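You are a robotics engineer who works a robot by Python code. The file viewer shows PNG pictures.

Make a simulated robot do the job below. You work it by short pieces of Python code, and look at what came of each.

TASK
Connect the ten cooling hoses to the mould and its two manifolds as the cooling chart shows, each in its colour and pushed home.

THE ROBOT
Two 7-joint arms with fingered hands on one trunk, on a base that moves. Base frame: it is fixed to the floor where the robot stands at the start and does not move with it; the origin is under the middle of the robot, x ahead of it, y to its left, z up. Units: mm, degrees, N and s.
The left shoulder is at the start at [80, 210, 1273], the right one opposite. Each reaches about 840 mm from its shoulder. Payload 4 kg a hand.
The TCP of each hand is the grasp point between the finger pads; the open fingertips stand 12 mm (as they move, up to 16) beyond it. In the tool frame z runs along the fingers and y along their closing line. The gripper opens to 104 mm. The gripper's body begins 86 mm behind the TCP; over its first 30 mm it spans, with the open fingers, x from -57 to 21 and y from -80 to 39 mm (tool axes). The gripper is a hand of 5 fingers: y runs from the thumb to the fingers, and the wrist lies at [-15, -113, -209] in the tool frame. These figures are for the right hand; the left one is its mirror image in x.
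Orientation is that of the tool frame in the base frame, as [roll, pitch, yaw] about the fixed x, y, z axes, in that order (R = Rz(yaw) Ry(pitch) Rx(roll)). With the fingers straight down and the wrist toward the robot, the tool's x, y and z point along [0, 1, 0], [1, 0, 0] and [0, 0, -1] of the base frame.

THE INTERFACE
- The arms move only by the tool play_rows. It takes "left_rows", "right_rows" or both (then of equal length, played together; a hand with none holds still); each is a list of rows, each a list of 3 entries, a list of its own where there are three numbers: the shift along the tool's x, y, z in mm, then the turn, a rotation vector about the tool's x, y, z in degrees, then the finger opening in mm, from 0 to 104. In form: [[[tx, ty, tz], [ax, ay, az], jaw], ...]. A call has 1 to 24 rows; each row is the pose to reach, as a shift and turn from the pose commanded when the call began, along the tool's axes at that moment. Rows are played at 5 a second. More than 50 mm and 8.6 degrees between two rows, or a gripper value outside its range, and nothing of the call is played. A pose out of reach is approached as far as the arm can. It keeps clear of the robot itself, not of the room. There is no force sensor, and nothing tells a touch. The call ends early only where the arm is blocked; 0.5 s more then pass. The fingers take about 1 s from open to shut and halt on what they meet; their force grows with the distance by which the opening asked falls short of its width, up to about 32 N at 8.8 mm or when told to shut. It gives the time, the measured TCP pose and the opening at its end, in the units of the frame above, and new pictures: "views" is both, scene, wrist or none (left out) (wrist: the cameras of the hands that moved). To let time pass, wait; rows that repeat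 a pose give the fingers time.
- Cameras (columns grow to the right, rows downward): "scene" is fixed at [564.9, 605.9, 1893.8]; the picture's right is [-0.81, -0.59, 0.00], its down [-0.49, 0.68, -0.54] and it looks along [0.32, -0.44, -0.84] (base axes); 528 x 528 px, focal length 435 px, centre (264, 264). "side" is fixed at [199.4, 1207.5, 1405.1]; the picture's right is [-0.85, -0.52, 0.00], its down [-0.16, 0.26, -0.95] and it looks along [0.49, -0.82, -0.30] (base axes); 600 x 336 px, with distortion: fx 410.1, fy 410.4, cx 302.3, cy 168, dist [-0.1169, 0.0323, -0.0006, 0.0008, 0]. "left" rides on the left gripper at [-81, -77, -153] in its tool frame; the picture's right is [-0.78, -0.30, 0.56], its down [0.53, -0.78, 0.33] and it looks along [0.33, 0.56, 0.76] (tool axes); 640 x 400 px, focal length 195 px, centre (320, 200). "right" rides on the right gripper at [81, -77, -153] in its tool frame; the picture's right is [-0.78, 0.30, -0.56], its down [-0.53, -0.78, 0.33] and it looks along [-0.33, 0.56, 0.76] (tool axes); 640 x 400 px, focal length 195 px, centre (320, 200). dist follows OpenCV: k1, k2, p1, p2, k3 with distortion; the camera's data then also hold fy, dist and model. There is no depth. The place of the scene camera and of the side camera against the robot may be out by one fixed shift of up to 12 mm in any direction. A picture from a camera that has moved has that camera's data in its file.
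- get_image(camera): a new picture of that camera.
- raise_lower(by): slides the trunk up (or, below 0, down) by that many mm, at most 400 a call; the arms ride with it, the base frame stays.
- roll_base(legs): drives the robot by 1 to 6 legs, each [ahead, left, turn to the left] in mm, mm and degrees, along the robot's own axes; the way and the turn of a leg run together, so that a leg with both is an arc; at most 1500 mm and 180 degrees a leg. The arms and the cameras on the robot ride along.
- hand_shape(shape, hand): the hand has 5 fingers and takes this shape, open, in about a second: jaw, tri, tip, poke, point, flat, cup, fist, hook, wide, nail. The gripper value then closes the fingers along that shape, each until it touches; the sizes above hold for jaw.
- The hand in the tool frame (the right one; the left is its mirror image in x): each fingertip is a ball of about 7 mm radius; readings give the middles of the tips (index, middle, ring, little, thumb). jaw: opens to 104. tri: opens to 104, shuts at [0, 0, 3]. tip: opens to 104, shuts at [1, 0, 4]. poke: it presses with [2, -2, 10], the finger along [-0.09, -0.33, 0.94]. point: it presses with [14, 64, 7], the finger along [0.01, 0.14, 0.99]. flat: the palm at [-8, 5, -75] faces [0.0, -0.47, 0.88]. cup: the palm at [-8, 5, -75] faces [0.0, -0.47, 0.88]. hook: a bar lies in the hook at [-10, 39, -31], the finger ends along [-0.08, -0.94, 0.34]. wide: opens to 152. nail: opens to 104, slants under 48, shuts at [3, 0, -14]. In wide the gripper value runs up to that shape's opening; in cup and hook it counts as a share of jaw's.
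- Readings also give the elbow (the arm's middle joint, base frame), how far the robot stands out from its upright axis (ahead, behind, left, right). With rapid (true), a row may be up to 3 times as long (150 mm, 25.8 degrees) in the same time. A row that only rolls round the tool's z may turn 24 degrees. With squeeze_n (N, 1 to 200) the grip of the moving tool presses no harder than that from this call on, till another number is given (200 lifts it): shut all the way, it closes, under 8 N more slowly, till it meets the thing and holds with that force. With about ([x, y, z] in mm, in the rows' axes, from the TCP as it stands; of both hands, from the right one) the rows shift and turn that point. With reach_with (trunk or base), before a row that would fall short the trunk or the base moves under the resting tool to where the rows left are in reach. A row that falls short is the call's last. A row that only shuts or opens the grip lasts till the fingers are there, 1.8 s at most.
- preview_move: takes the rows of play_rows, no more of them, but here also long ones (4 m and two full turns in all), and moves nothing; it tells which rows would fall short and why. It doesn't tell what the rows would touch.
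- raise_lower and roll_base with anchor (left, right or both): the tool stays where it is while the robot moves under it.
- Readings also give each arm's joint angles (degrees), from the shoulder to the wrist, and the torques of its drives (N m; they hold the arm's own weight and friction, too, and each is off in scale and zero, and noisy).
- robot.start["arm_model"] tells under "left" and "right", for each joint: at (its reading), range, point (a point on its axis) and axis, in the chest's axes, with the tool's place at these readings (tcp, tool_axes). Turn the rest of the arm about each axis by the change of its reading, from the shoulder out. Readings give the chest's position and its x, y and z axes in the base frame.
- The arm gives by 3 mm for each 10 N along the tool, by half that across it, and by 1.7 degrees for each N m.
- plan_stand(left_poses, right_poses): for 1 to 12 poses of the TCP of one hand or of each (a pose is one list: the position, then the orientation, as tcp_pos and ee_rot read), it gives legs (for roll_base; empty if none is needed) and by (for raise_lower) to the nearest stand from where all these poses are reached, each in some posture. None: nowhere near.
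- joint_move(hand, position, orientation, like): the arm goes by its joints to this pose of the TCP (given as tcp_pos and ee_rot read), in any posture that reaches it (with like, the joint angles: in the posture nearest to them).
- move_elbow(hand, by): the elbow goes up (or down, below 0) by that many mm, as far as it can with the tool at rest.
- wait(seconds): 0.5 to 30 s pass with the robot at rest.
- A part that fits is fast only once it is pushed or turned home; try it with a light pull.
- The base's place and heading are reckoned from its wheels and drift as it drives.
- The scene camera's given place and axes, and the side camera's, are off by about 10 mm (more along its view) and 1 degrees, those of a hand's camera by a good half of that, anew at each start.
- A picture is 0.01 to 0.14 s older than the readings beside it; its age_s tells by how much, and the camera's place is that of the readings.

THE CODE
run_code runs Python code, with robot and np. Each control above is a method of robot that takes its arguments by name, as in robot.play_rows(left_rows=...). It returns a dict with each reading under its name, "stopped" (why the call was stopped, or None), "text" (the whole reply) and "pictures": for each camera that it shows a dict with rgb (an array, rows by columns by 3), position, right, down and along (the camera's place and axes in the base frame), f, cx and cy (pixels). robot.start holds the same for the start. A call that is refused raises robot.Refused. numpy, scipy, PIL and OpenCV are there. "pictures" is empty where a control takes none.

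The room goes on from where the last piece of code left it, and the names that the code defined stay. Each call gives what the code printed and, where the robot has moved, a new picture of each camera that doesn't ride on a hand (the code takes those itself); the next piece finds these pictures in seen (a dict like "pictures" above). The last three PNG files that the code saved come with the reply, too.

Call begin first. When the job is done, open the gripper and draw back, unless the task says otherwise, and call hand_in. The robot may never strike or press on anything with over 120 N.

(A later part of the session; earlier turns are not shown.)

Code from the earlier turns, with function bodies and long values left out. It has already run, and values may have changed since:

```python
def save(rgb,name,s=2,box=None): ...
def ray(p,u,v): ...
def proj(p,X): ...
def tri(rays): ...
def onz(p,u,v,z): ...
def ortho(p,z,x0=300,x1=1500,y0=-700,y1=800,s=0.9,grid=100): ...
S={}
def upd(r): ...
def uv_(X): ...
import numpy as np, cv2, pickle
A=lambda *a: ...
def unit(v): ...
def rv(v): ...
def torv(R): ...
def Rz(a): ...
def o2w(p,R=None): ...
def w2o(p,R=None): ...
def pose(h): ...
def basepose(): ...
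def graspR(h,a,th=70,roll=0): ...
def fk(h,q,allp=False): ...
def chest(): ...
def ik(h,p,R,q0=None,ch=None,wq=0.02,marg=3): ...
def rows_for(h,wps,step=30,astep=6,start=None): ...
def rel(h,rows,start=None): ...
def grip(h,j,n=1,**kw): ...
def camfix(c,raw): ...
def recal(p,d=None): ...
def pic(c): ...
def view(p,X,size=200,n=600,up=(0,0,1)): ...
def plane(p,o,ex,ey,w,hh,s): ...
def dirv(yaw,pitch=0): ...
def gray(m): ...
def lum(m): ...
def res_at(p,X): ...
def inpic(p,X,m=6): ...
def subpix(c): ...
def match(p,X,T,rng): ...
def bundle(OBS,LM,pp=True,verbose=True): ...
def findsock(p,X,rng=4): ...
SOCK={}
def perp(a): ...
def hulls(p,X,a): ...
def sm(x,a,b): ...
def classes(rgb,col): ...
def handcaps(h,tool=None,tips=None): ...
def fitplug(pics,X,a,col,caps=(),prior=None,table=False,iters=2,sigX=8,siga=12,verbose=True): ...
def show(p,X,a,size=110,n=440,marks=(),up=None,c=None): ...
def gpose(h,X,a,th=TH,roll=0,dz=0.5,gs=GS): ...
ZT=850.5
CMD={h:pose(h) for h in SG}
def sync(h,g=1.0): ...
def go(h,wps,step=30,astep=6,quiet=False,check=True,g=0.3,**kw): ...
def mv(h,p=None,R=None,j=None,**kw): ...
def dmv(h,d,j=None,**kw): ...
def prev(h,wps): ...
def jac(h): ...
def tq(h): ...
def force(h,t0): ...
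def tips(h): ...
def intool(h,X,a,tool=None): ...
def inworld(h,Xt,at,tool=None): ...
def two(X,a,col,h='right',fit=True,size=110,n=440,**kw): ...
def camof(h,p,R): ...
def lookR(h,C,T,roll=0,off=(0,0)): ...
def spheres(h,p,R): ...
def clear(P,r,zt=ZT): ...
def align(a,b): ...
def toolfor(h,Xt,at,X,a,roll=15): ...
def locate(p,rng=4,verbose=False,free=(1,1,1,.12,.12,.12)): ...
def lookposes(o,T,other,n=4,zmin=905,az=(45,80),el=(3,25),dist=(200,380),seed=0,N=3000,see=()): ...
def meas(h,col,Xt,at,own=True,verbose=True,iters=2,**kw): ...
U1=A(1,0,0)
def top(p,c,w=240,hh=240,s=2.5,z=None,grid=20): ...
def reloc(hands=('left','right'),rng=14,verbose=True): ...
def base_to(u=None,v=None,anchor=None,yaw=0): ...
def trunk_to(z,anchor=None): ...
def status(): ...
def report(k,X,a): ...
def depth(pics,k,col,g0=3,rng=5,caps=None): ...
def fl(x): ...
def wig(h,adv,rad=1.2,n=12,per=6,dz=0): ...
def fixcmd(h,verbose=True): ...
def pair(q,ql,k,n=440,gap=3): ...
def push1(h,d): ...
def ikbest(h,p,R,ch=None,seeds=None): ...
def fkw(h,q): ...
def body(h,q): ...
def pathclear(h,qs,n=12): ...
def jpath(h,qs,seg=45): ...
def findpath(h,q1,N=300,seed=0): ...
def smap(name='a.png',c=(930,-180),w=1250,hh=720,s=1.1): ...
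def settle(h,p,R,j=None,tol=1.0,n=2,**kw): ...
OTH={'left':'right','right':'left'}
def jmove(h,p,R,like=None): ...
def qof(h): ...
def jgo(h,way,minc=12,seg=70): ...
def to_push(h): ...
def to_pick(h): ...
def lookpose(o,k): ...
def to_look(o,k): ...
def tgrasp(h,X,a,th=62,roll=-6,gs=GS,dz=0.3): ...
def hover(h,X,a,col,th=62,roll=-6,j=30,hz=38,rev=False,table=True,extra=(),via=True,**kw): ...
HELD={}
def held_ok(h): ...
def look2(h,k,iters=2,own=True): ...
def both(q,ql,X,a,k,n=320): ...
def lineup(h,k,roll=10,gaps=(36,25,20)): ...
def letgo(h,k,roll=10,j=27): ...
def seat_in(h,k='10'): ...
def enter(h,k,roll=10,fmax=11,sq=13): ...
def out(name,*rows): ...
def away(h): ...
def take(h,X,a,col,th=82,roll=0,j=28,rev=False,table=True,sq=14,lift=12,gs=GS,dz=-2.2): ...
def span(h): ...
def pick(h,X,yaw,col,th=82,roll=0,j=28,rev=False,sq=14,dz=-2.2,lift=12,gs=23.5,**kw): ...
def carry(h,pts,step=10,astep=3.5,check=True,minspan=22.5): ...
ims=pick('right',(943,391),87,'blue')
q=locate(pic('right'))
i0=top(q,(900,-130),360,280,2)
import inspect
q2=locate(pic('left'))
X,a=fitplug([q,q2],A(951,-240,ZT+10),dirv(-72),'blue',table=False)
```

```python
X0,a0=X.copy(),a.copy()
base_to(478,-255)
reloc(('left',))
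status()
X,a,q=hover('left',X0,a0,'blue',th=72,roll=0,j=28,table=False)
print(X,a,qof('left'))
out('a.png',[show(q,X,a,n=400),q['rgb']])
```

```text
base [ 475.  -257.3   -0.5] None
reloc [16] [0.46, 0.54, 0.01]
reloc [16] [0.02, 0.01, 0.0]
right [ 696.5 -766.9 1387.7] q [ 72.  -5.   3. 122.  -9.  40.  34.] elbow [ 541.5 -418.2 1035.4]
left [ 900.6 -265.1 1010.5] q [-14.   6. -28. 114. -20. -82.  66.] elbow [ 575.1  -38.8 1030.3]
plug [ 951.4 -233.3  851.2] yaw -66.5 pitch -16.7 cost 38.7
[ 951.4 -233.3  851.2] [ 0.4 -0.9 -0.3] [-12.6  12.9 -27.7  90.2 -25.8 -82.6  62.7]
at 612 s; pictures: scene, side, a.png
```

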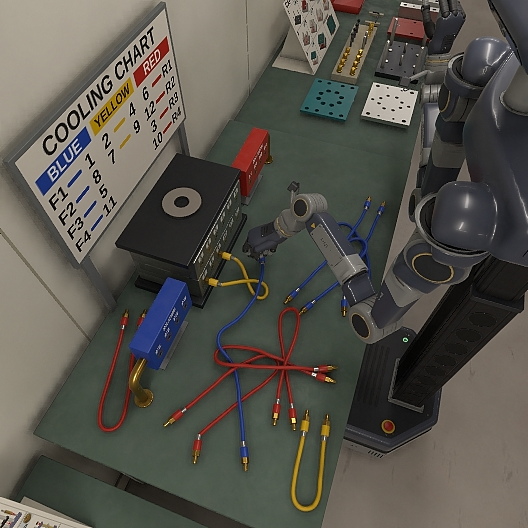

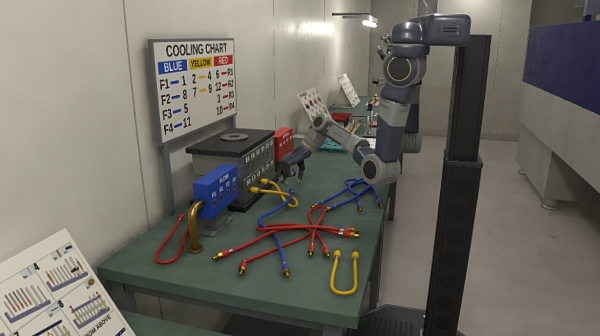

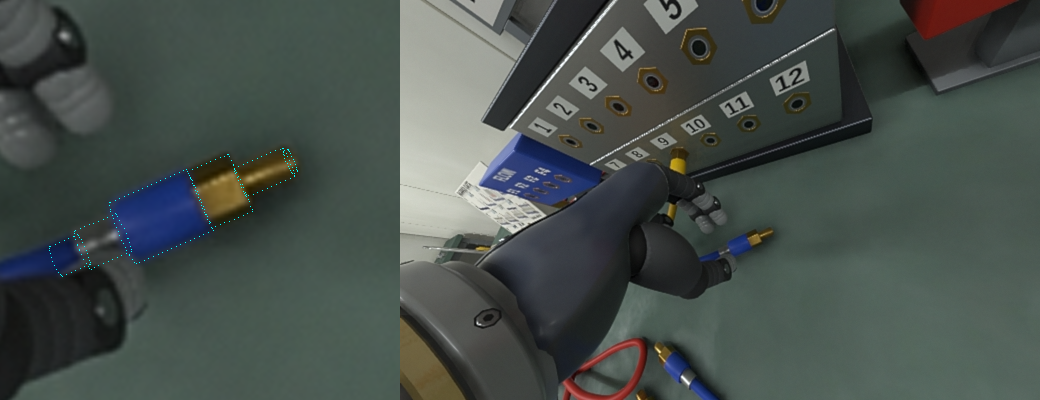

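```python
X,a=fitplug([q2,q],X0,a0,'blue',caps=handcaps('left',q['tool']),table=False,sigX=2)
if abs(X[2]-858.9)>2: print('odd depth')
else:
    ims=take('left',X,a,'blue',th=72,roll=0,j=28,table=False,sq=16,lift=8,gs=23.5,dz=-3.0)
    out('a.png',[show(q,X,a,n=340)]+ims)
    print(HELD['left'],qof('left'))
```

```text
plug [ 950.2 -235.6  856.4] yaw -66.0 pitch -18.5 cost 70.4
odd depth
at 612 s; pictures: none, as the robot has not moved
```

```python
ray=unit(X-A(q['position'])); X=X+ray*(858.3-X[2])/ray[2]; print(X)
ims=take('left',X,a,'blue',th=72,roll=0,j=28,table=False,sq=16,lift=8,gs=23.5,dz=-3.0)
out('a.png',[show(q,X,a,n=340)]+ims)
print(HELD['left'],qof('left'))
```

```text
[ 949.8 -236.3  858.3]
   grasp error along -0.2 side 5.3, plug above tips -2.7
   grasp error along 1.7 side -0.1, plug above tips -4.4
   grasp error along -0.3 side -0.3, plug above tips -2.0
   took: span 7.5 [[-9.1, 8.2, 3.2], [8.8, 6.1, 1.1], [-1.1, -0.4, -0.3]]
(array([-22.5,  -1.7,   9.1]), array([-1. , -0.1,  0.2]), 'blue') [-13.9  14.  -27.8  83.2 -27.3 -80.7  66.4]
at 617 s; pictures: scene, side, a.png
```

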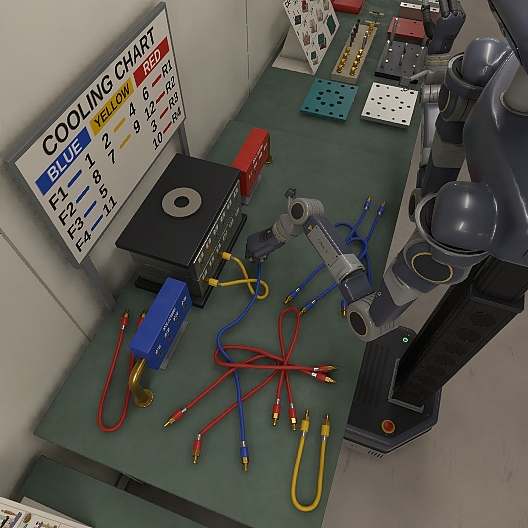

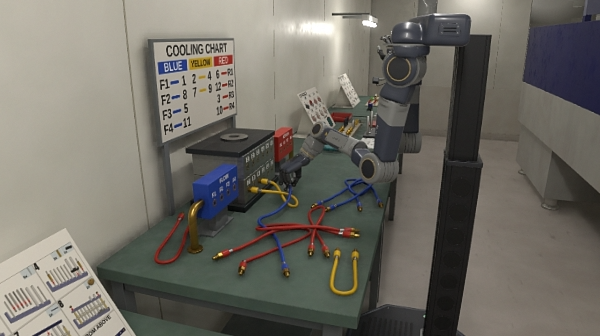

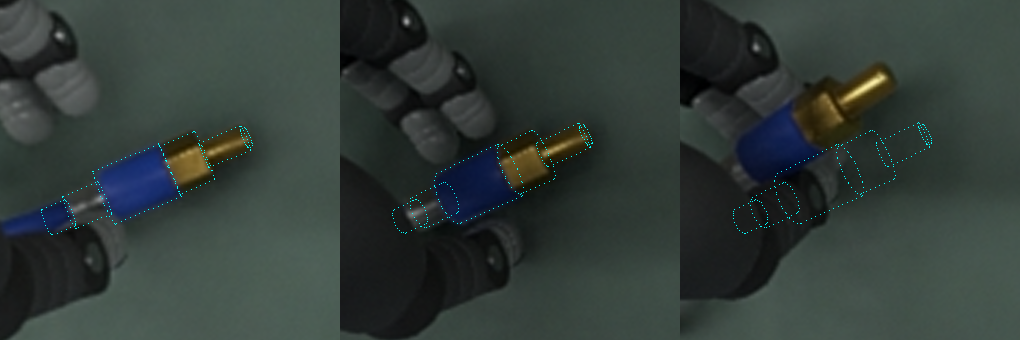

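```python
q=locate(pic('left'))
Xn,an=fitplug([q],X+A(6,0,22),dirv(-60,-5),'blue',caps=(),table=False,sigX=12,siga=15)
Xt,at=intool('left',Xn,an,q['tool']); print(Xt,at,Xt-at*23.5, S['left_gripper_width'])
out('a.png',[show(q,Xn,an,size=160,n=600),q['rgb']])
print(S['text'] if 'text' in S else S.keys())
```

```text
plug [ 962.5 -232.6  887.2] yaw -69.5 pitch 2.8 cost 66.8
[-25.9   8.4 -12.9] [-1.  -0.1 -0.1] [ -2.5   9.8 -11.6] 5.6
dict_keys(['stopped', 'clock', 'left_tcp_pos', 'left_ee_rot', 'left_gripper_width', 'left_shape', 'left_fingertips', 'left_joint angles', 'left_joint torques', 'left_elbow', 'right_tcp_pos', 'right_ee_rot', 'right_gripper_width', 'right_shape', 'right_fingertips', 'right_joint angles', 'right_joint torques', 'right_elbow', 'trunk travel left (down, up)', 'robot x, y, heading', 'stands out', 'chest position', 'chest axes', 'arm_model', "right joints allow a turn about the tool's z of", "left joints allow a turn about the tool's z of", 'left hand out of reach, approached as far as the arm can'])
at 617 s; pictures: a.png
```

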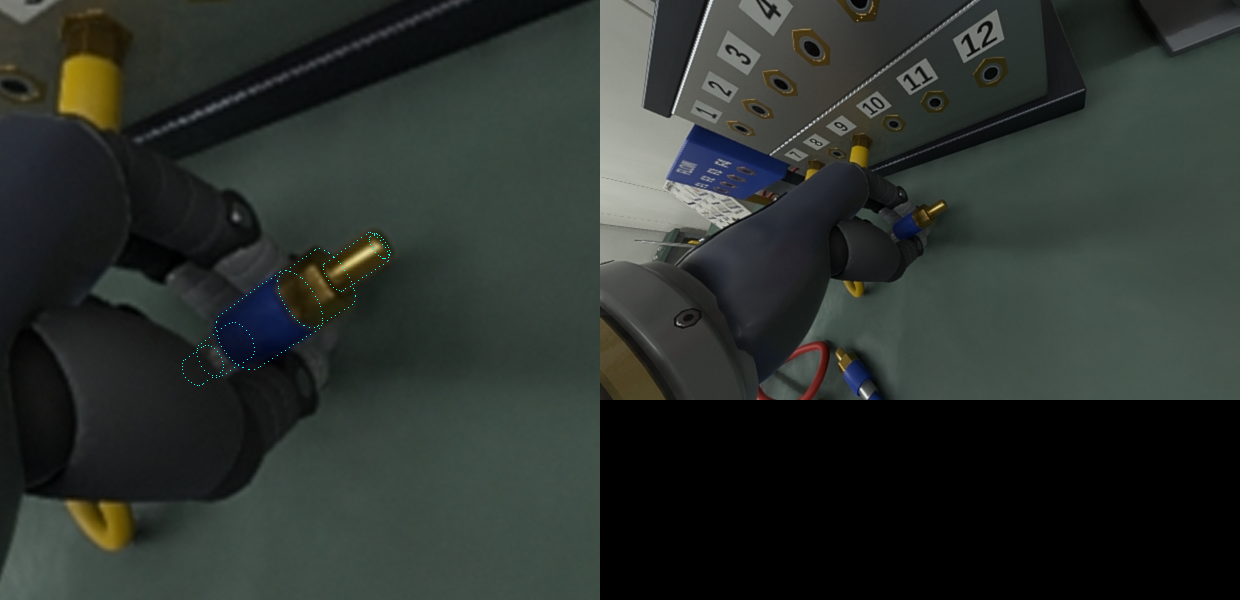

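```python
def lowest(X,a):
    c=np.sqrt(1-a[2]**2); return min(X[2]+s*a[2]-r*c for s,r in[(15.5,4.25),(0,9.),(-12,9.25),(-35,9.25)])
def ontable(q,X,a):
    ray=unit(X-a*15-A(q['position'])); return X+ray*(ZT-lowest(X,a))/ray[2]
h='left'
dmv(h,[0,0,-10],step=4,g=0,quiet=True,check=False)
for j in (8,14,20,28): grip(h,j)
dmv(h,[0,0,16],step=6,g=0,quiet=True,check=False)
q=locate(pic(h))
X,a=fitplug([q],A(950,-236,858.5),dirv(-66,-16),'blue',caps=handcaps(h,q['tool']),table=False,sigX=8)
X=ontable(q,X,a); print(X,a,pose(h)[0])
out('a.png',[show(q,X,a,size=130,n=500),q['rgb']])
```

```text
plug [ 952.4 -232.1  852.4] yaw -68.3 pitch -12.1 cost 46.3
[ 950.9 -236.1  859.3] [ 0.4 -0.9 -0.2] [ 942.6 -215.3  880.3]
at 622 s; pictures: scene, side, a.png
```

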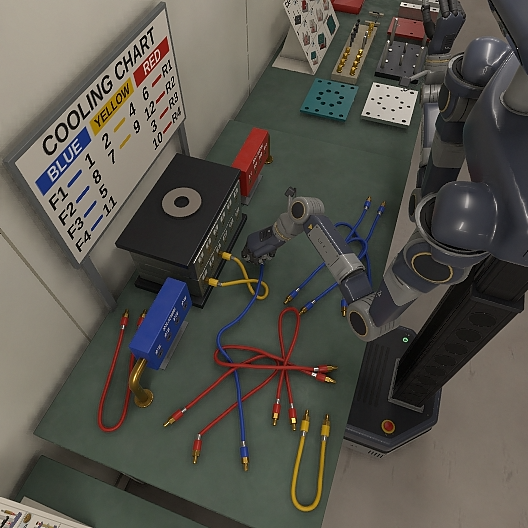

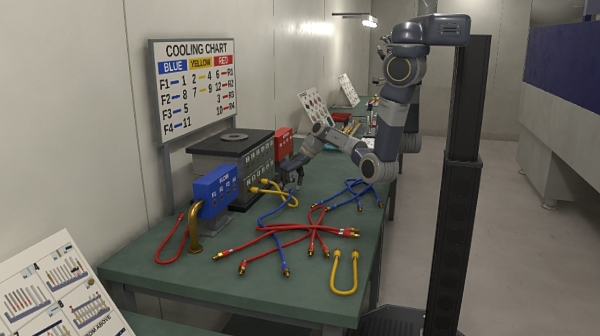

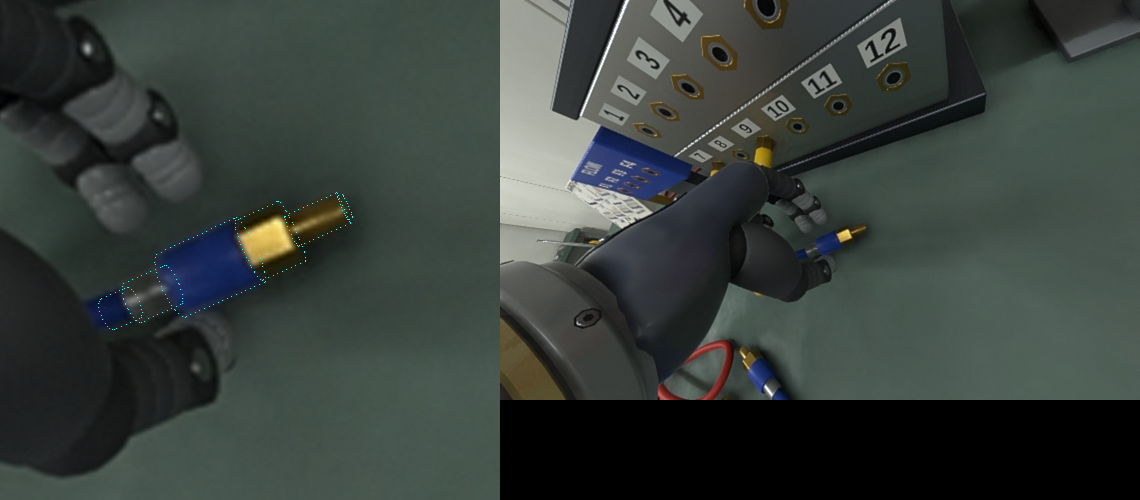

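```python
def take2(h,X,a,col,th=75,roll=0,j=28,sq=14,lift=8,gs=23.5,dz=-1.5,contact=True):
    R=graspR(h,a,th,roll); p=X-a*gs+A(0,0,dz)-R@A(0,0,3.5)
    go(h,[(p+A(0,0,12),R,j),(p,R,j)],step=9,g=0,quiet=True)
    for it in range(3):
        q=locate(pic(h)); tool=q['tool']
        X1,a1=fitplug([q],X,a,col,caps=handcaps(h,tool),table=False,iters=1,verbose=False,sigX=4,siga=4)
        if contact: X1=ontable(q,X1,a1)
        else:
            ray=unit(X1-a1*gs-A(q['position'])); X1=X1+ray*((X-a*gs)[2]-(X1-a1*gs)[2])/ray[2]
        e=X1-a1*gs-(tool[0]+tool[1]@A(0,0,3.5)); ea=e@a1; el=e@unit(np.cross([0,0,1],a1))
        print('   grasp error along %.1f side %.1f, plug above tips %.1f'%(ea,el,e[2]),X1,a1)
        ez=e[2]+dz
        if it==2 or (abs(ea)<2.5 and abs(el)<2.2 and abs(ez)<1.8): break
        d=np.clip(A(e[0],e[1],ez)*.7,-4,4)
        go(h,[(CMD[h][0]+d+A(0,0,2.5),CMD[h][1],None),(CMD[h][0]+d,CMD[h][1],None)],g=0,quiet=True,check=False)
    i0=show(q,X1,a1,n=340)
    grip(h,0,n=2,squeeze_n=sq); Xt,at=intool(h,X1,a1,tool); g0=Xt-at*gs; Xt=Xt-A(0,g0[1]+.5,0)
    if lift: dmv(h,[0,0,lift+2],step=5,g=0,quiet=True,check=False)
    print('   took: span %.1f'%span(h),tips(h))
    q=pic(h); X2,a2=inworld(h,Xt,at); HELD[h]=(Xt,at,col)
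    return [i0,show(q,X2,a2,n=340)]
a=dirv(-67.5,-14); X=ontable(q,X,a)
ims=take2('left',X,a,'blue',th=74,sq=14)
out('a.png',ims); print(HELD['left'])
```

```text
grasp error along 0.9 side 1.0, plug above tips -3.0 [ 951.1 -236.2  859.3] [ 0.3 -0.9 -0.2]
   grasp error along 2.3 side 0.1, plug above tips 2.5 [ 950.9 -236.2  859.3] [ 0.4 -0.9 -0.2]
   took: span 28.2 [[-9.1, 11.6, 4.2], [8.7, 11.3, 3.5], [0.5, -16.8, 3.2]]
(array([-25.8,  -1.2,   6.4]), array([-1. , -0. ,  0.2]), 'blue')
at 626 s; pictures: scene, side, a.png
```

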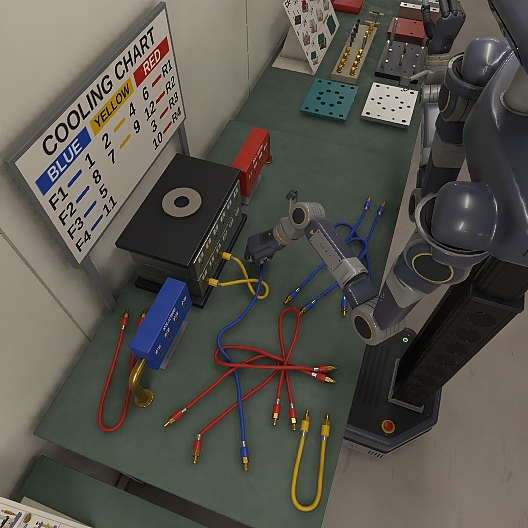

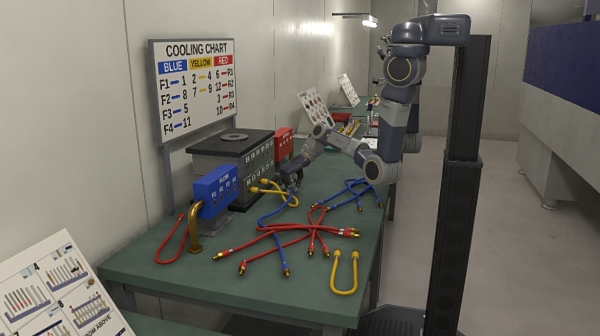

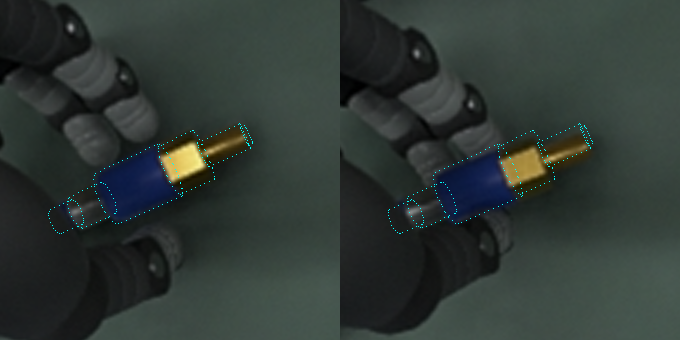

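```python
carry('left',[(A(956,-255,874),dirv(-72,-8),0),(A(958,-285,880),dirv(-80,-3),0),(A(955,-320,884),dirv(-86,0),0),(A(945,-355,886),dirv(-88,0),0),(A(930,-385,888),dirv(-88,0),0)])
smap('a.png')
```

```text
spans [28.2, 28.2, 28.2, 28.2, 25.6] at [ 929.5 -359.4  889.8] q [-22.  19. -31.  80. -17. -66.  66.]
at 632 s; pictures: scene, side, a.png
```

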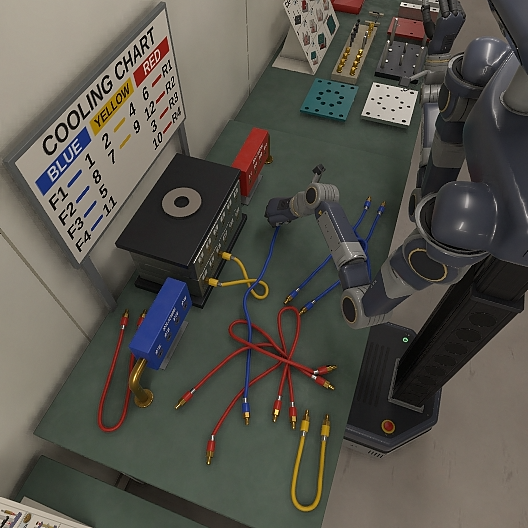

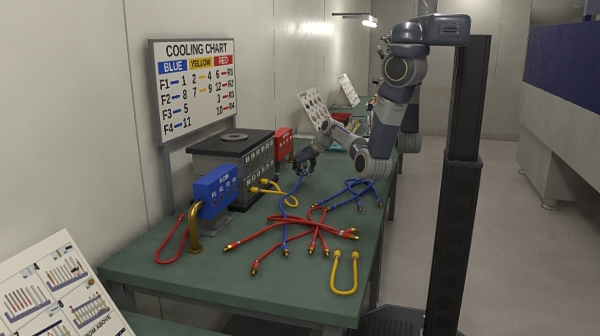

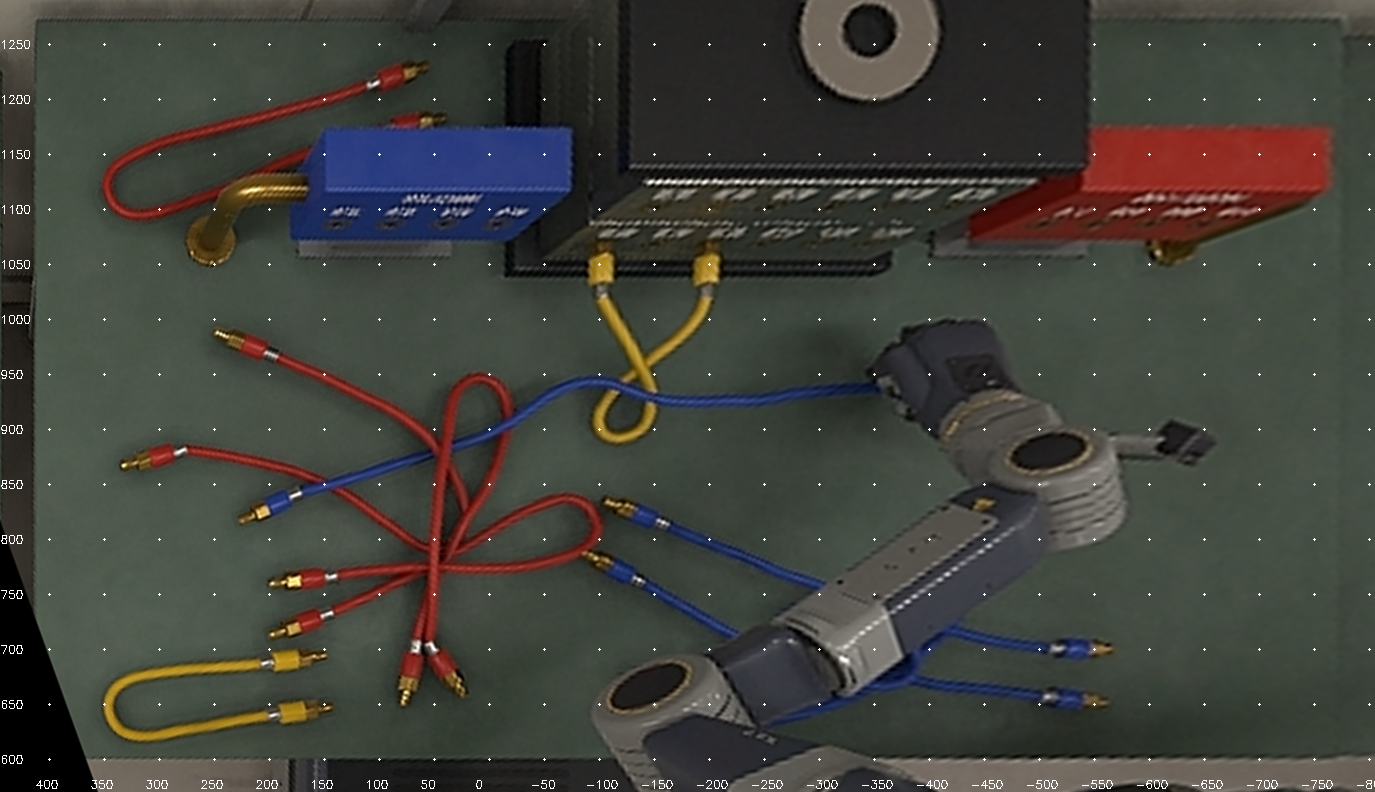

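```python
h='left'
def chk(h,size=130,n=420):
    q=pic(h); Xt,at,col=HELD[h]; X,a=inworld(h,Xt,at)
    try: q=locate(q); X,a=inworld(h,Xt,at,q['tool'])
    except Exception as e: pass
    return q,X,a
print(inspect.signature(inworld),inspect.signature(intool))
q=pic(h); Xt,at,col=HELD[h]; X,a=inworld(h,Xt,at)
X1,a1=fitplug([q],X,a,col,caps=handcaps(h),sigX=3)
Xt1,at1=intool(h,X1,a1); print(Xt1,at1,tips(h))
out('a.png',[show(q,X,a,size=130,n=420),show(q,X1,a1,size=130,n=420)],q['rgb'])
```

```text
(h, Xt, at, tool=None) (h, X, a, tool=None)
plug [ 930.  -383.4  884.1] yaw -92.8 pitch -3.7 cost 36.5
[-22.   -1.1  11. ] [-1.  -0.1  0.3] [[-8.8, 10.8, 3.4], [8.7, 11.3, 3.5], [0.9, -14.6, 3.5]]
at 632 s; pictures: a.png
```

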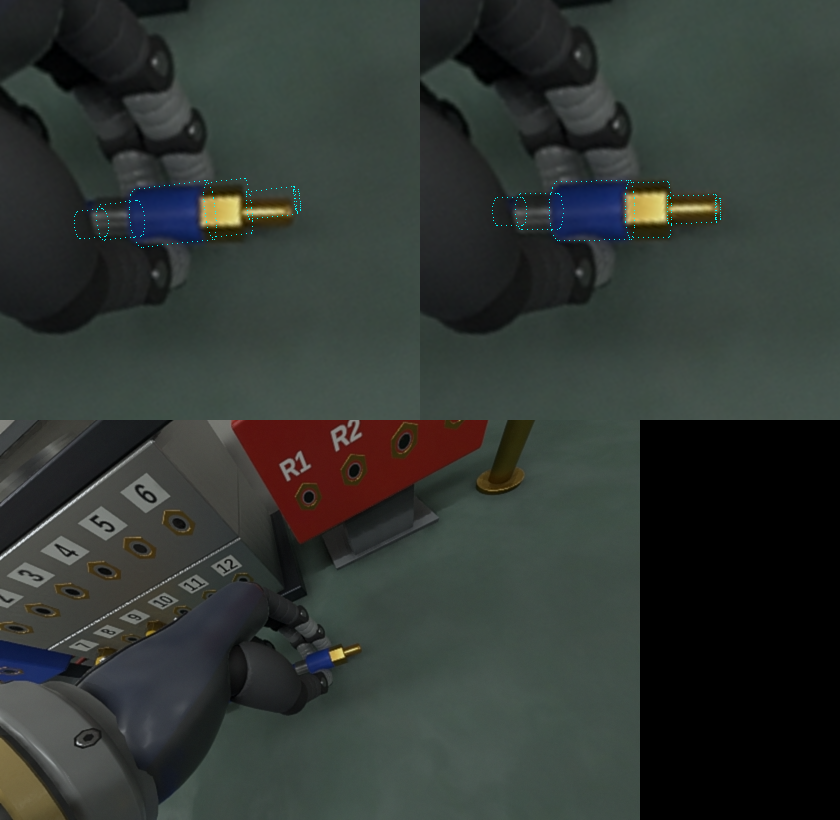

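```python
carry('left',[(A(915,-372,886),dirv(-78,0),0),(A(905,-355,888),dirv(-66,0),0),(A(905,-335,890),dirv(-54,0),2),(A(912,-312,895),dirv(-42,2),4)],minspan=23.5)
q=pic(h); Xt,at,col=HELD[h]; X,a=inworld(h,Xt,at)
out('b.png',[show(q,X,a,size=130,n=400),q['rgb']]); smap('a.png')
```

```text
spans [25.6, 26.0, 26.0, 26.0] at [ 893.1 -294.7  894.3] q [-31.  17. -26.  83. -28. -95. 109.]
at 637 s; pictures: scene, side, b.png, a.png
```

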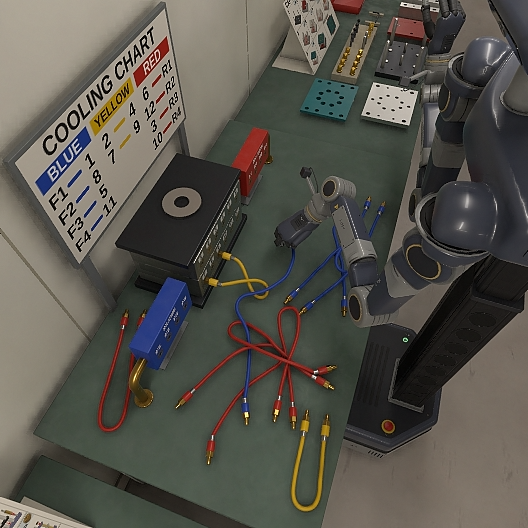

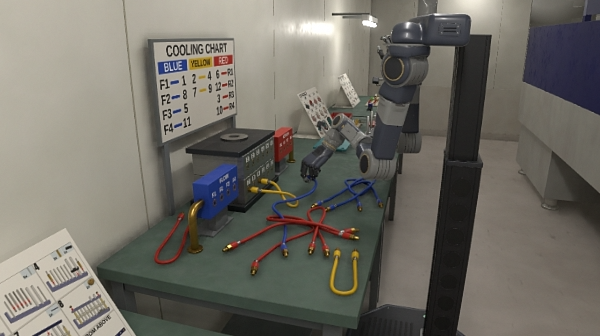

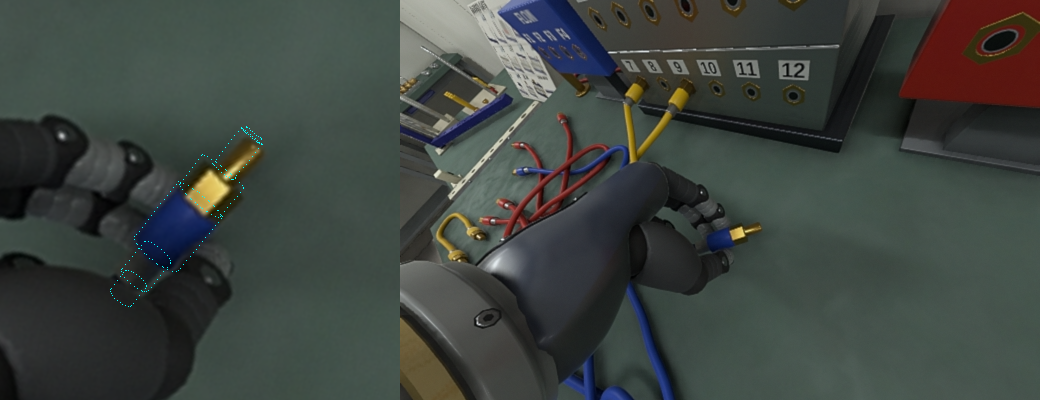

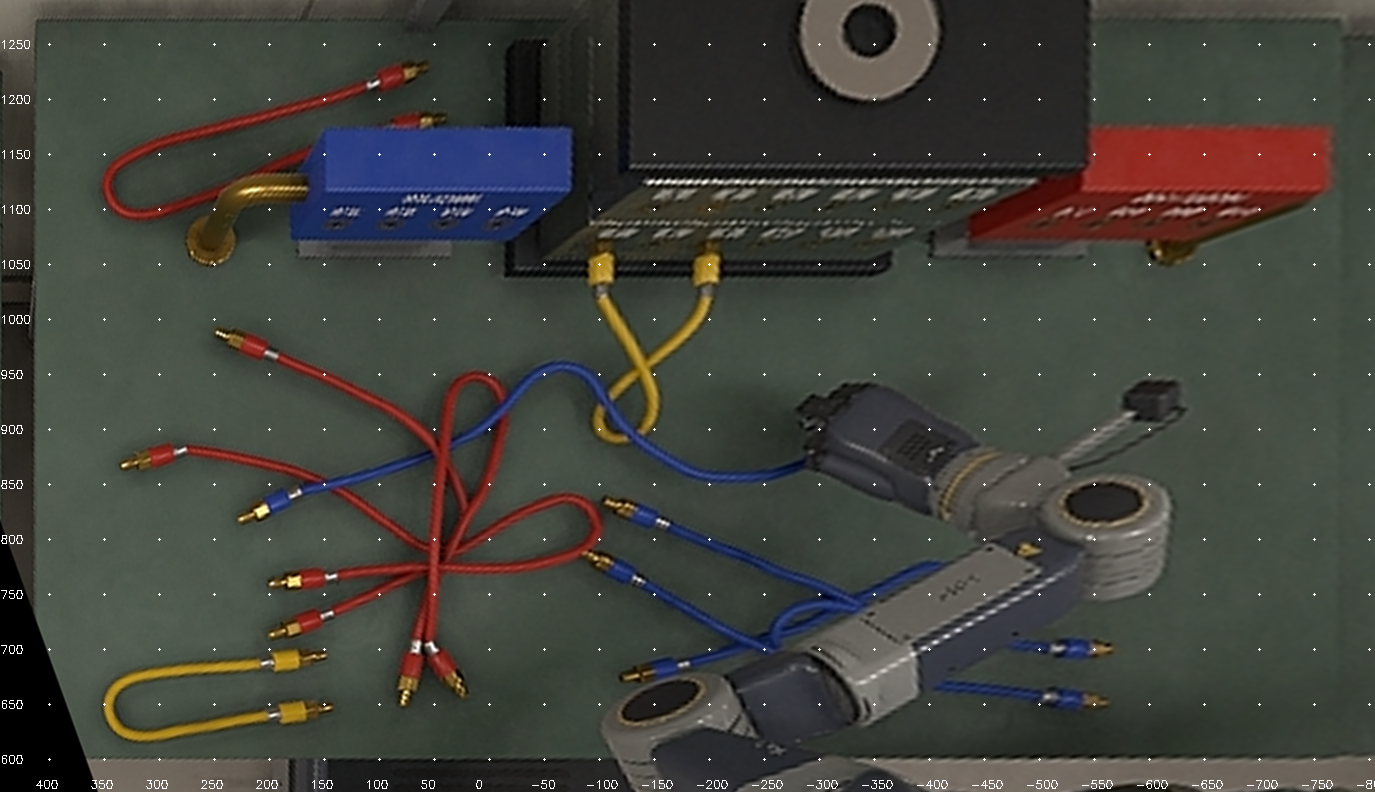

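```python
carry('left',[(A(925,-295,902),dirv(-30,3),6),(A(942,-276,910),dirv(-18,3),8),(A(960,-262,915),dirv(-7,2),10),(A(978,-255,916.5),U1,10)],minspan=23.5)
to_push('right'); to_look('right','11')
X,a,Xt1,at1,q,ql=look2('left','11')
print(X,a,Xt1,at1,HELD['left'])
out('a.png',both(q,ql,X,a,'11'),[q['rgb'],ql['rgb']])
```

```text
spans [26.0, 26.0, 25.7, 26.1] at [ 950.1 -254.5  917.7] q [ -32.   34.  -16.   66.  -19. -111.  136.]
   11 gap 72.3 tip dv -2.2 dz 1.7 yaw -5.6 pitch -3.1 | th 73 side -7 w 12.1 lab 6/6
[ 975.3 -255.7  919. ] [ 1.  -0.1 -0.1] [-23.8  -2.2   3.6] [-0.9 -0.1  0.3] (array([-25.8,  -1.2,   6.4]), array([-1. , -0. ,  0.2]), 'blue')
at 648 s; pictures: scene, side, a.png
```

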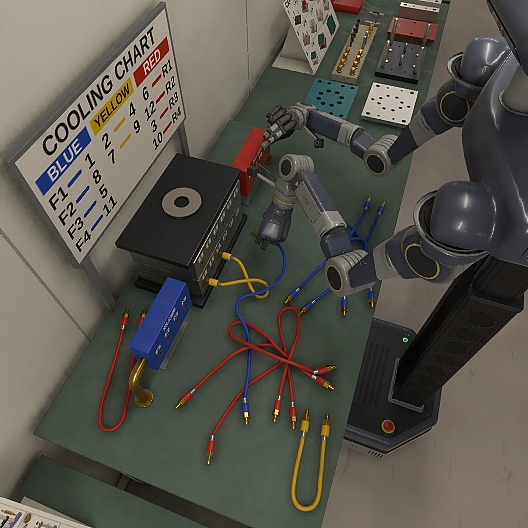

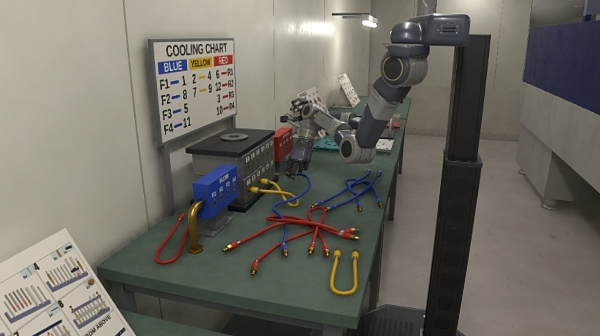

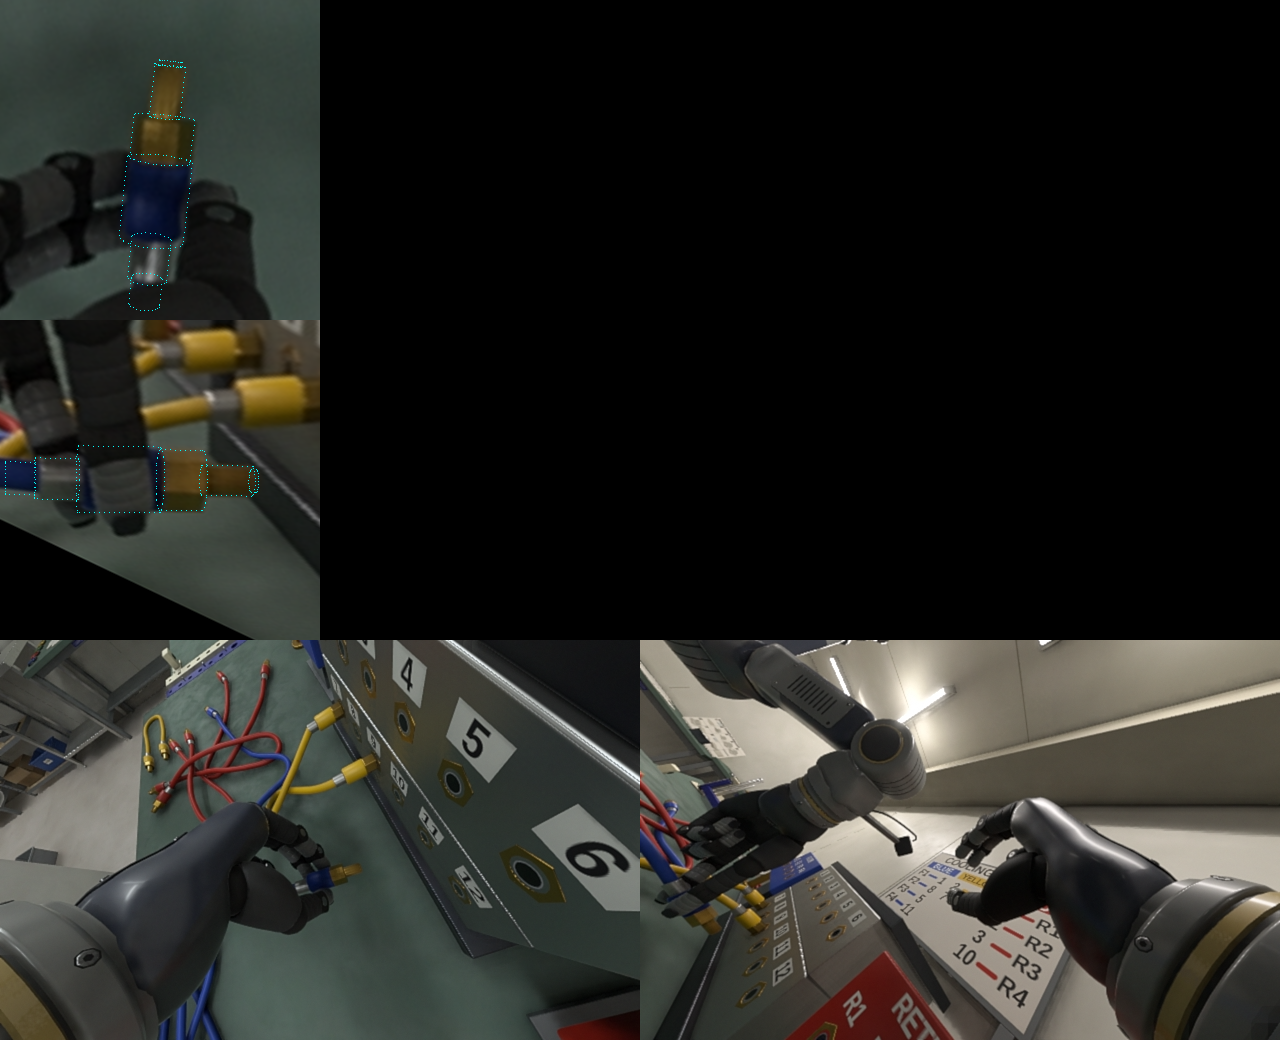

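```python
HELD['left']=(Xt1,at1,'blue')
carry('left',[(SOCK['11']-A(66,0,0),U1,12)],minspan=23)
X,a,Xt1,at1,q,ql=look2('left','11'); HELD['left']=(Xt1,at1,'blue')
r=lineup('left','11',roll=12)
print(type(r), span('left'),qof('left'))
out('a.png',r if not isinstance(r,tuple) else r[-1])
```

```text
spans [25.8] at [ 957.3 -256.8  913.8] q [ -32.   34.  -14.   65.  -19. -109.  142.]
   11 gap 65.0 tip dv 0.4 dz 0.1 yaw 1.0 pitch -1.4 | th 72 side -5 w 12.1 lab 6/6
   11 gap 37.6 tip dv 0.9 dz -2.8 yaw 1.3 pitch -1.0 | th 71 side -4 w 12.1 lab 5/5
   11 gap 24.4 tip dv 0.8 dz 0.2 yaw 0.8 pitch -0.4 | th 71 side -3 w 12.1 lab 3/6
   11 gap 19.4 tip dv -2.7 dz 1.2 yaw -2.3 pitch 0.8 | th 71 side -6 w 12.1 lab 0/6
<class 'list'> 25.8 [ -30.3   38.   -14.4   57.9  -20.8 -102.   139.8]
at 652 s; pictures: scene, side, a.png
```

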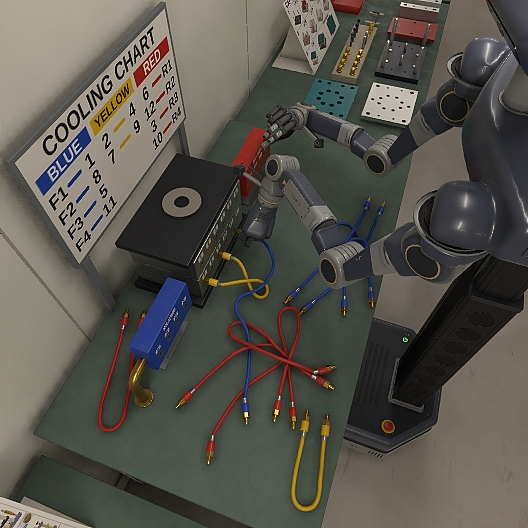

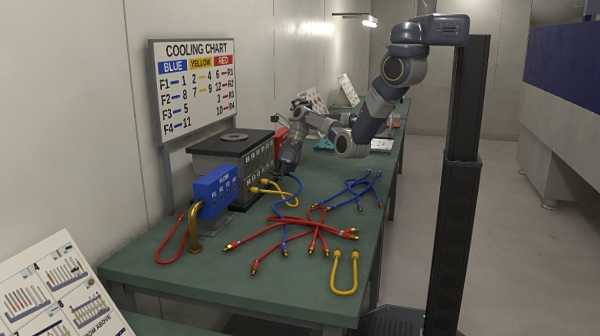

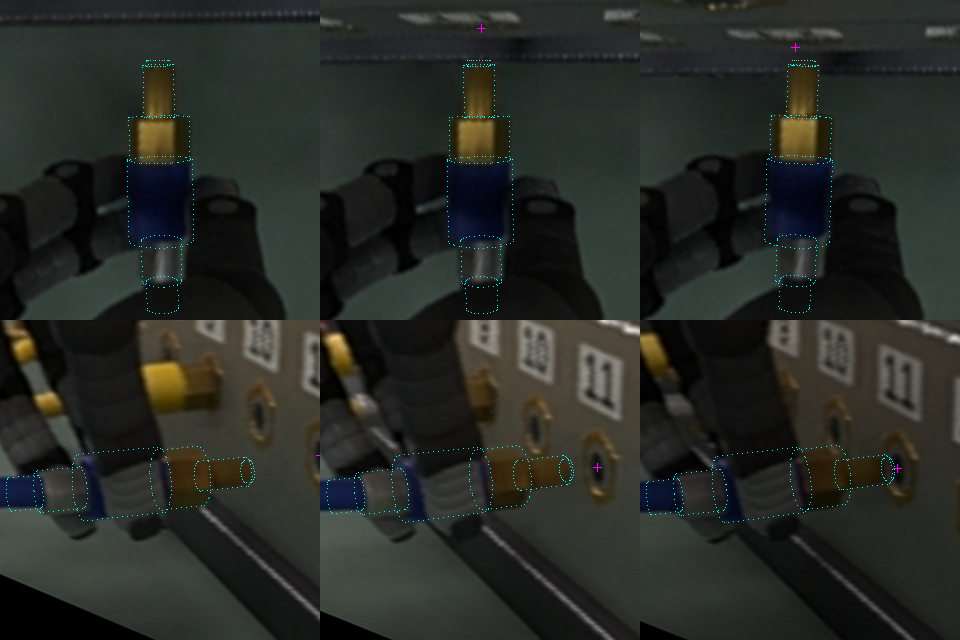

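```python
print(pose('left')[0],CMD['left'][0],HELD['left'], inworld('left',*HELD['left'][:2]), SOCK['11'])
gap,im=enter('left','11',roll=12)
print(gap,span('left'))
out('a.png',im)
```

```text
[1003.  -256.1  913.8] [1004.1 -256.2  913.9] (array([-23.5,  -2.2,   4.9]), array([-0.9, -0.1,  0.3]), 'blue') (array([1026.9, -256.2,  917.1]), array([ 1., -0.,  0.])) [1047.6 -255.   916.5]
    14:F[0, 0, 0] e-0.2 w13 12:F[1, 1, 0] e0.1 w13 10:F[3, 0, 0] e-2.0 w13 7:F[6, 0, 0] e-3.7 w13 5:F[7, -1, 0] e-3.5 w12 3:F[6, 0, 2] e-2.7 w12 1:F[9, -1, 1] e-4.2 w12
   11 gap 6.8 tip dv 0.7 dz -0.7 yaw 3.6 pitch -3.7 | th 68 side -1 w 12.2 lab 0/5
6.766599517224449 24.700000000000003
at 657 s; pictures: scene, side, a.png
```

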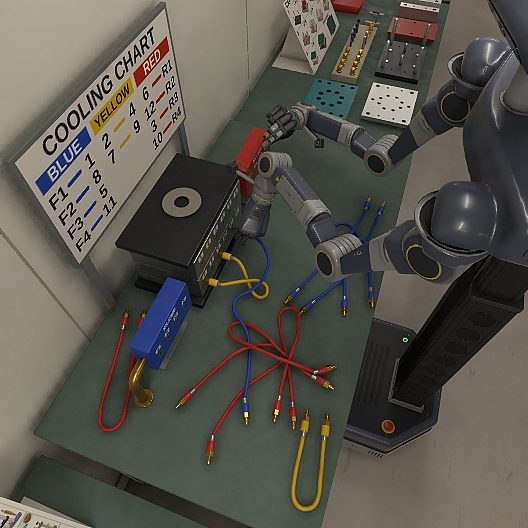

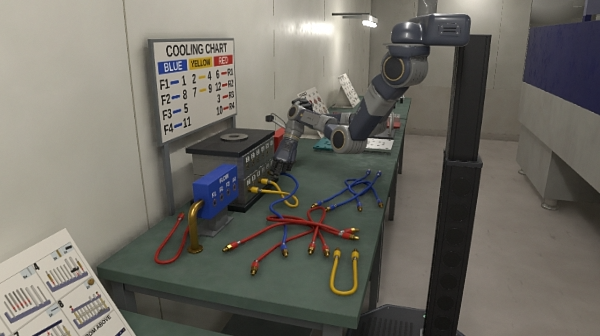

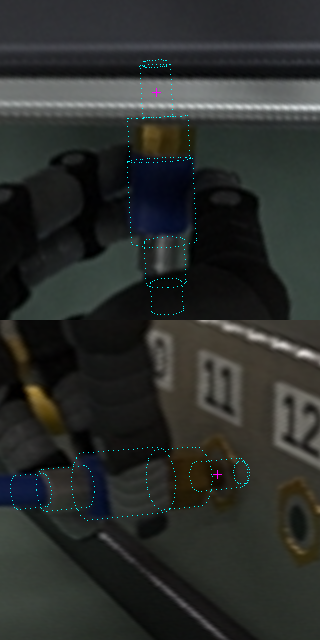

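```python
def seat(h,k,F0=8,sq=22,nmax=14,fmax=30,minspan=21):
    col=HELD[h][2]; o=OTH[h]; grip(h,0,squeeze_n=sq); t0=tq(h); ok=0; log=[]; n=0
    for i in range(nmax):
        push1(h,[1.5,0,0]); n+=1; F=force(h,t0)+A(F0,0,0); ql=locate(pic(o)); d=depth([ql],k,col,3,5)[0][0]
        log.append('%.1f:F%s s%.1f'%(d,F.round(0).astype(int).tolist(),span(h)))
        if d<=1.3: ok+=1
        if ok>=3 or F[0]>fmax or span(h)<minspan: break
    print('   seat',' | '.join(log)); return d,F,t0,ql
d,F,t0,ql=seat('left','11',F0=9)
Xs=SOCK['11']-A(max(d,0),0,0)
out('a.png',show(ql,Xs,U1,100,500,[SOCK['11']],c=Xs-A(25,0,0),up=(0,0,1)))
```

```text
seat 6.8:F[13, 0, 1] s24.1 | 6.5:F[13, 0, 2] s22.6 | 6.5:F[12, 1, 3] s21.5 | 6.0:F[12, 3, 10] s19.6
at 660 s; pictures: scene, side, a.png
```

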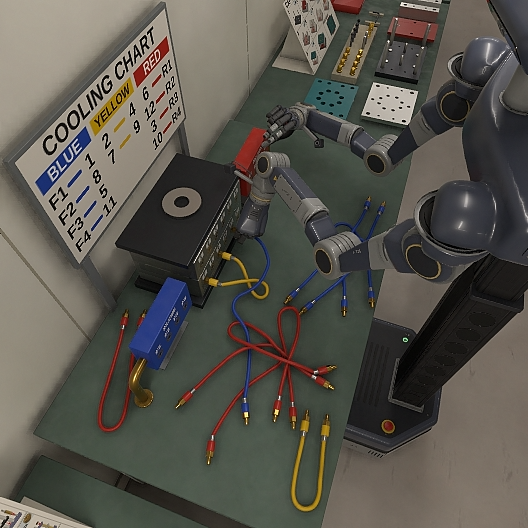

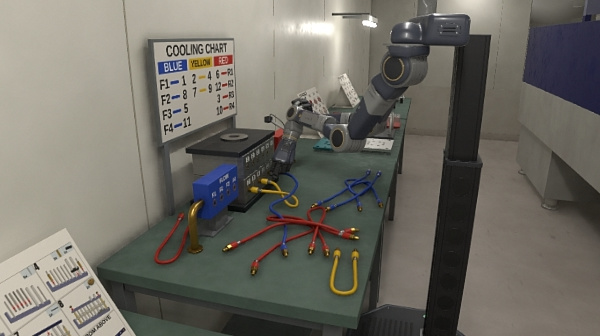

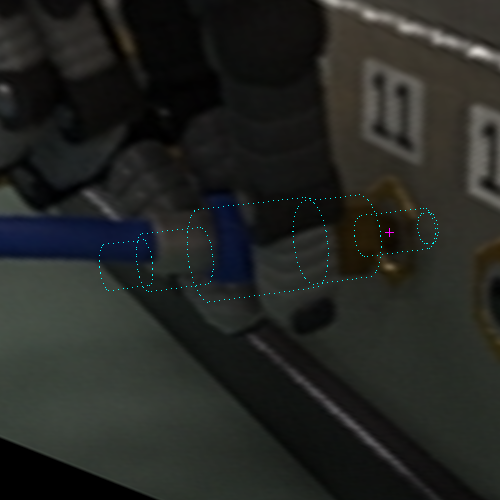

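```python
h='left';k='11'
push1(h,[-2,0,0]); grip(h,18); grip(h,27)
Xs=SOCK[k]-A(6,0,0)
p,R=gpose(h,Xs,U1,th=72,roll=10,dz=0,gs=25)
print(pose(h)[0],p)
mv(h,p,R,step=5,astep=3,g=0,quiet=True)
q=locate(pic(h)); ql=locate(pic('right'))
X,a=fitplug([q,ql],Xs,U1,'blue',caps=handcaps(h),sigX=2,siga=5)
Xt,at=intool(h,X,a); print(Xt,at,Xt-at*23.5,tips(h),depth([ql],k,'blue',5,5))
out('a.png',[show(x,X,a,110,450,[SOCK[k]],c=X-A(25,0,0),up=(0,0,1)) for x in(q,ql)])
```

```text
[1026.6 -255.2  913.2] [1015.5 -254.4  919.8]
plug [1042.5 -255.9  917. ] yaw -0.6 pitch -1.0 cost 1063.4
[-25.9  -2.2  11.1] [-0.9 -0.   0.3] [-3.6 -2.   3.5] [[-8.8, 21.4, 3.4], [8.9, 20.5, 4.3], [-0.4, -20.9, 2.8]] [(np.float64(6.2), np.float64(5.5))]
at 664 s; pictures: scene, side, a.png
```

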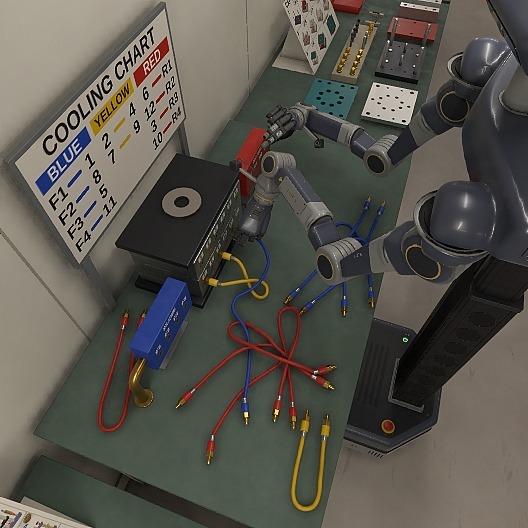

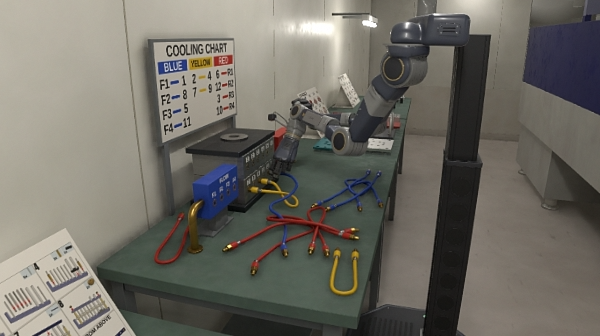

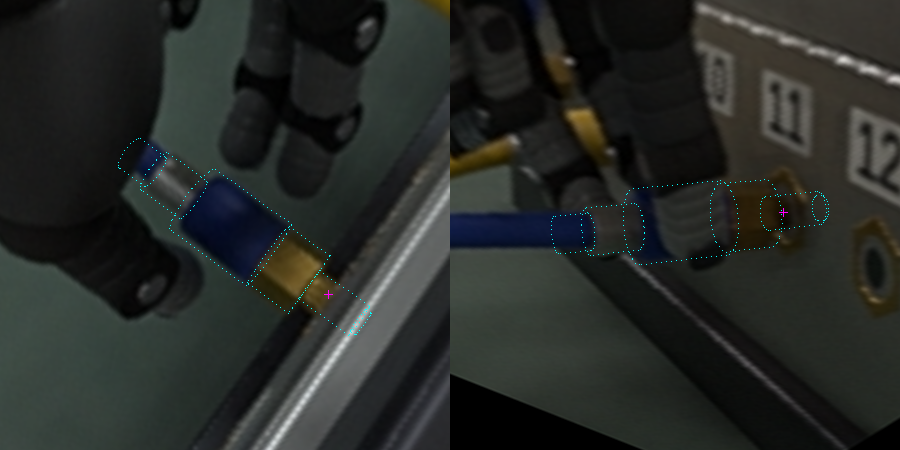

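```python
HELD[h]=(Xt,at,'blue')
grip(h,0,n=2,squeeze_n=14); print(span(h),tips(h))
d,F,t0,ql=seat('left','11',F0=0,nmax=18)
Xs=SOCK['11']-A(max(d,0),0,0)
out('a.png',show(ql,Xs,U1,100,500,[SOCK['11']],c=Xs-A(25,0,0),up=(0,0,1)))
```

```text
29.05 [[-9.7, 11.9, 3.6], [9.3, 13.2, 3.1], [-0.3, -16.5, 2.7]]
   seat 7.2:F[1, -1, -1] s25.3 | 7.5:F[6, -1, -3] s25.2 | 7.5:F[7, 0, -2] s24.2 | 7.8:F[10, -1, -3] s23.9 | 7.5:F[13, -2, -2] s24.5 | 7.8:F[16, -2, -3] s24.5 | 7.5:F[19, -2, -3] s24.8 | 7.8:F[22, -2, -3] s24.4 | 7.8:F[24, -3, -4] s25.0 | 7.8:F[27, -2, -4] s25.2 | 7.5:F[27, -2, -4] s25.4 | 7.0:F[21, -2, -4] s26.2 | 7.0:F[21, -2, -4] s26.2 | 7.0:F[20, -2, -4] s26.2 | 6.8:F[23, -1, -6] s25.4 | 7.8:F[23, -1, -5] s25.3 | 7.8:F[23, -1, -5] s25.6 | 7.8:F[23, -2, -6] s25.6
at 675 s; pictures: scene, side, a.png
```

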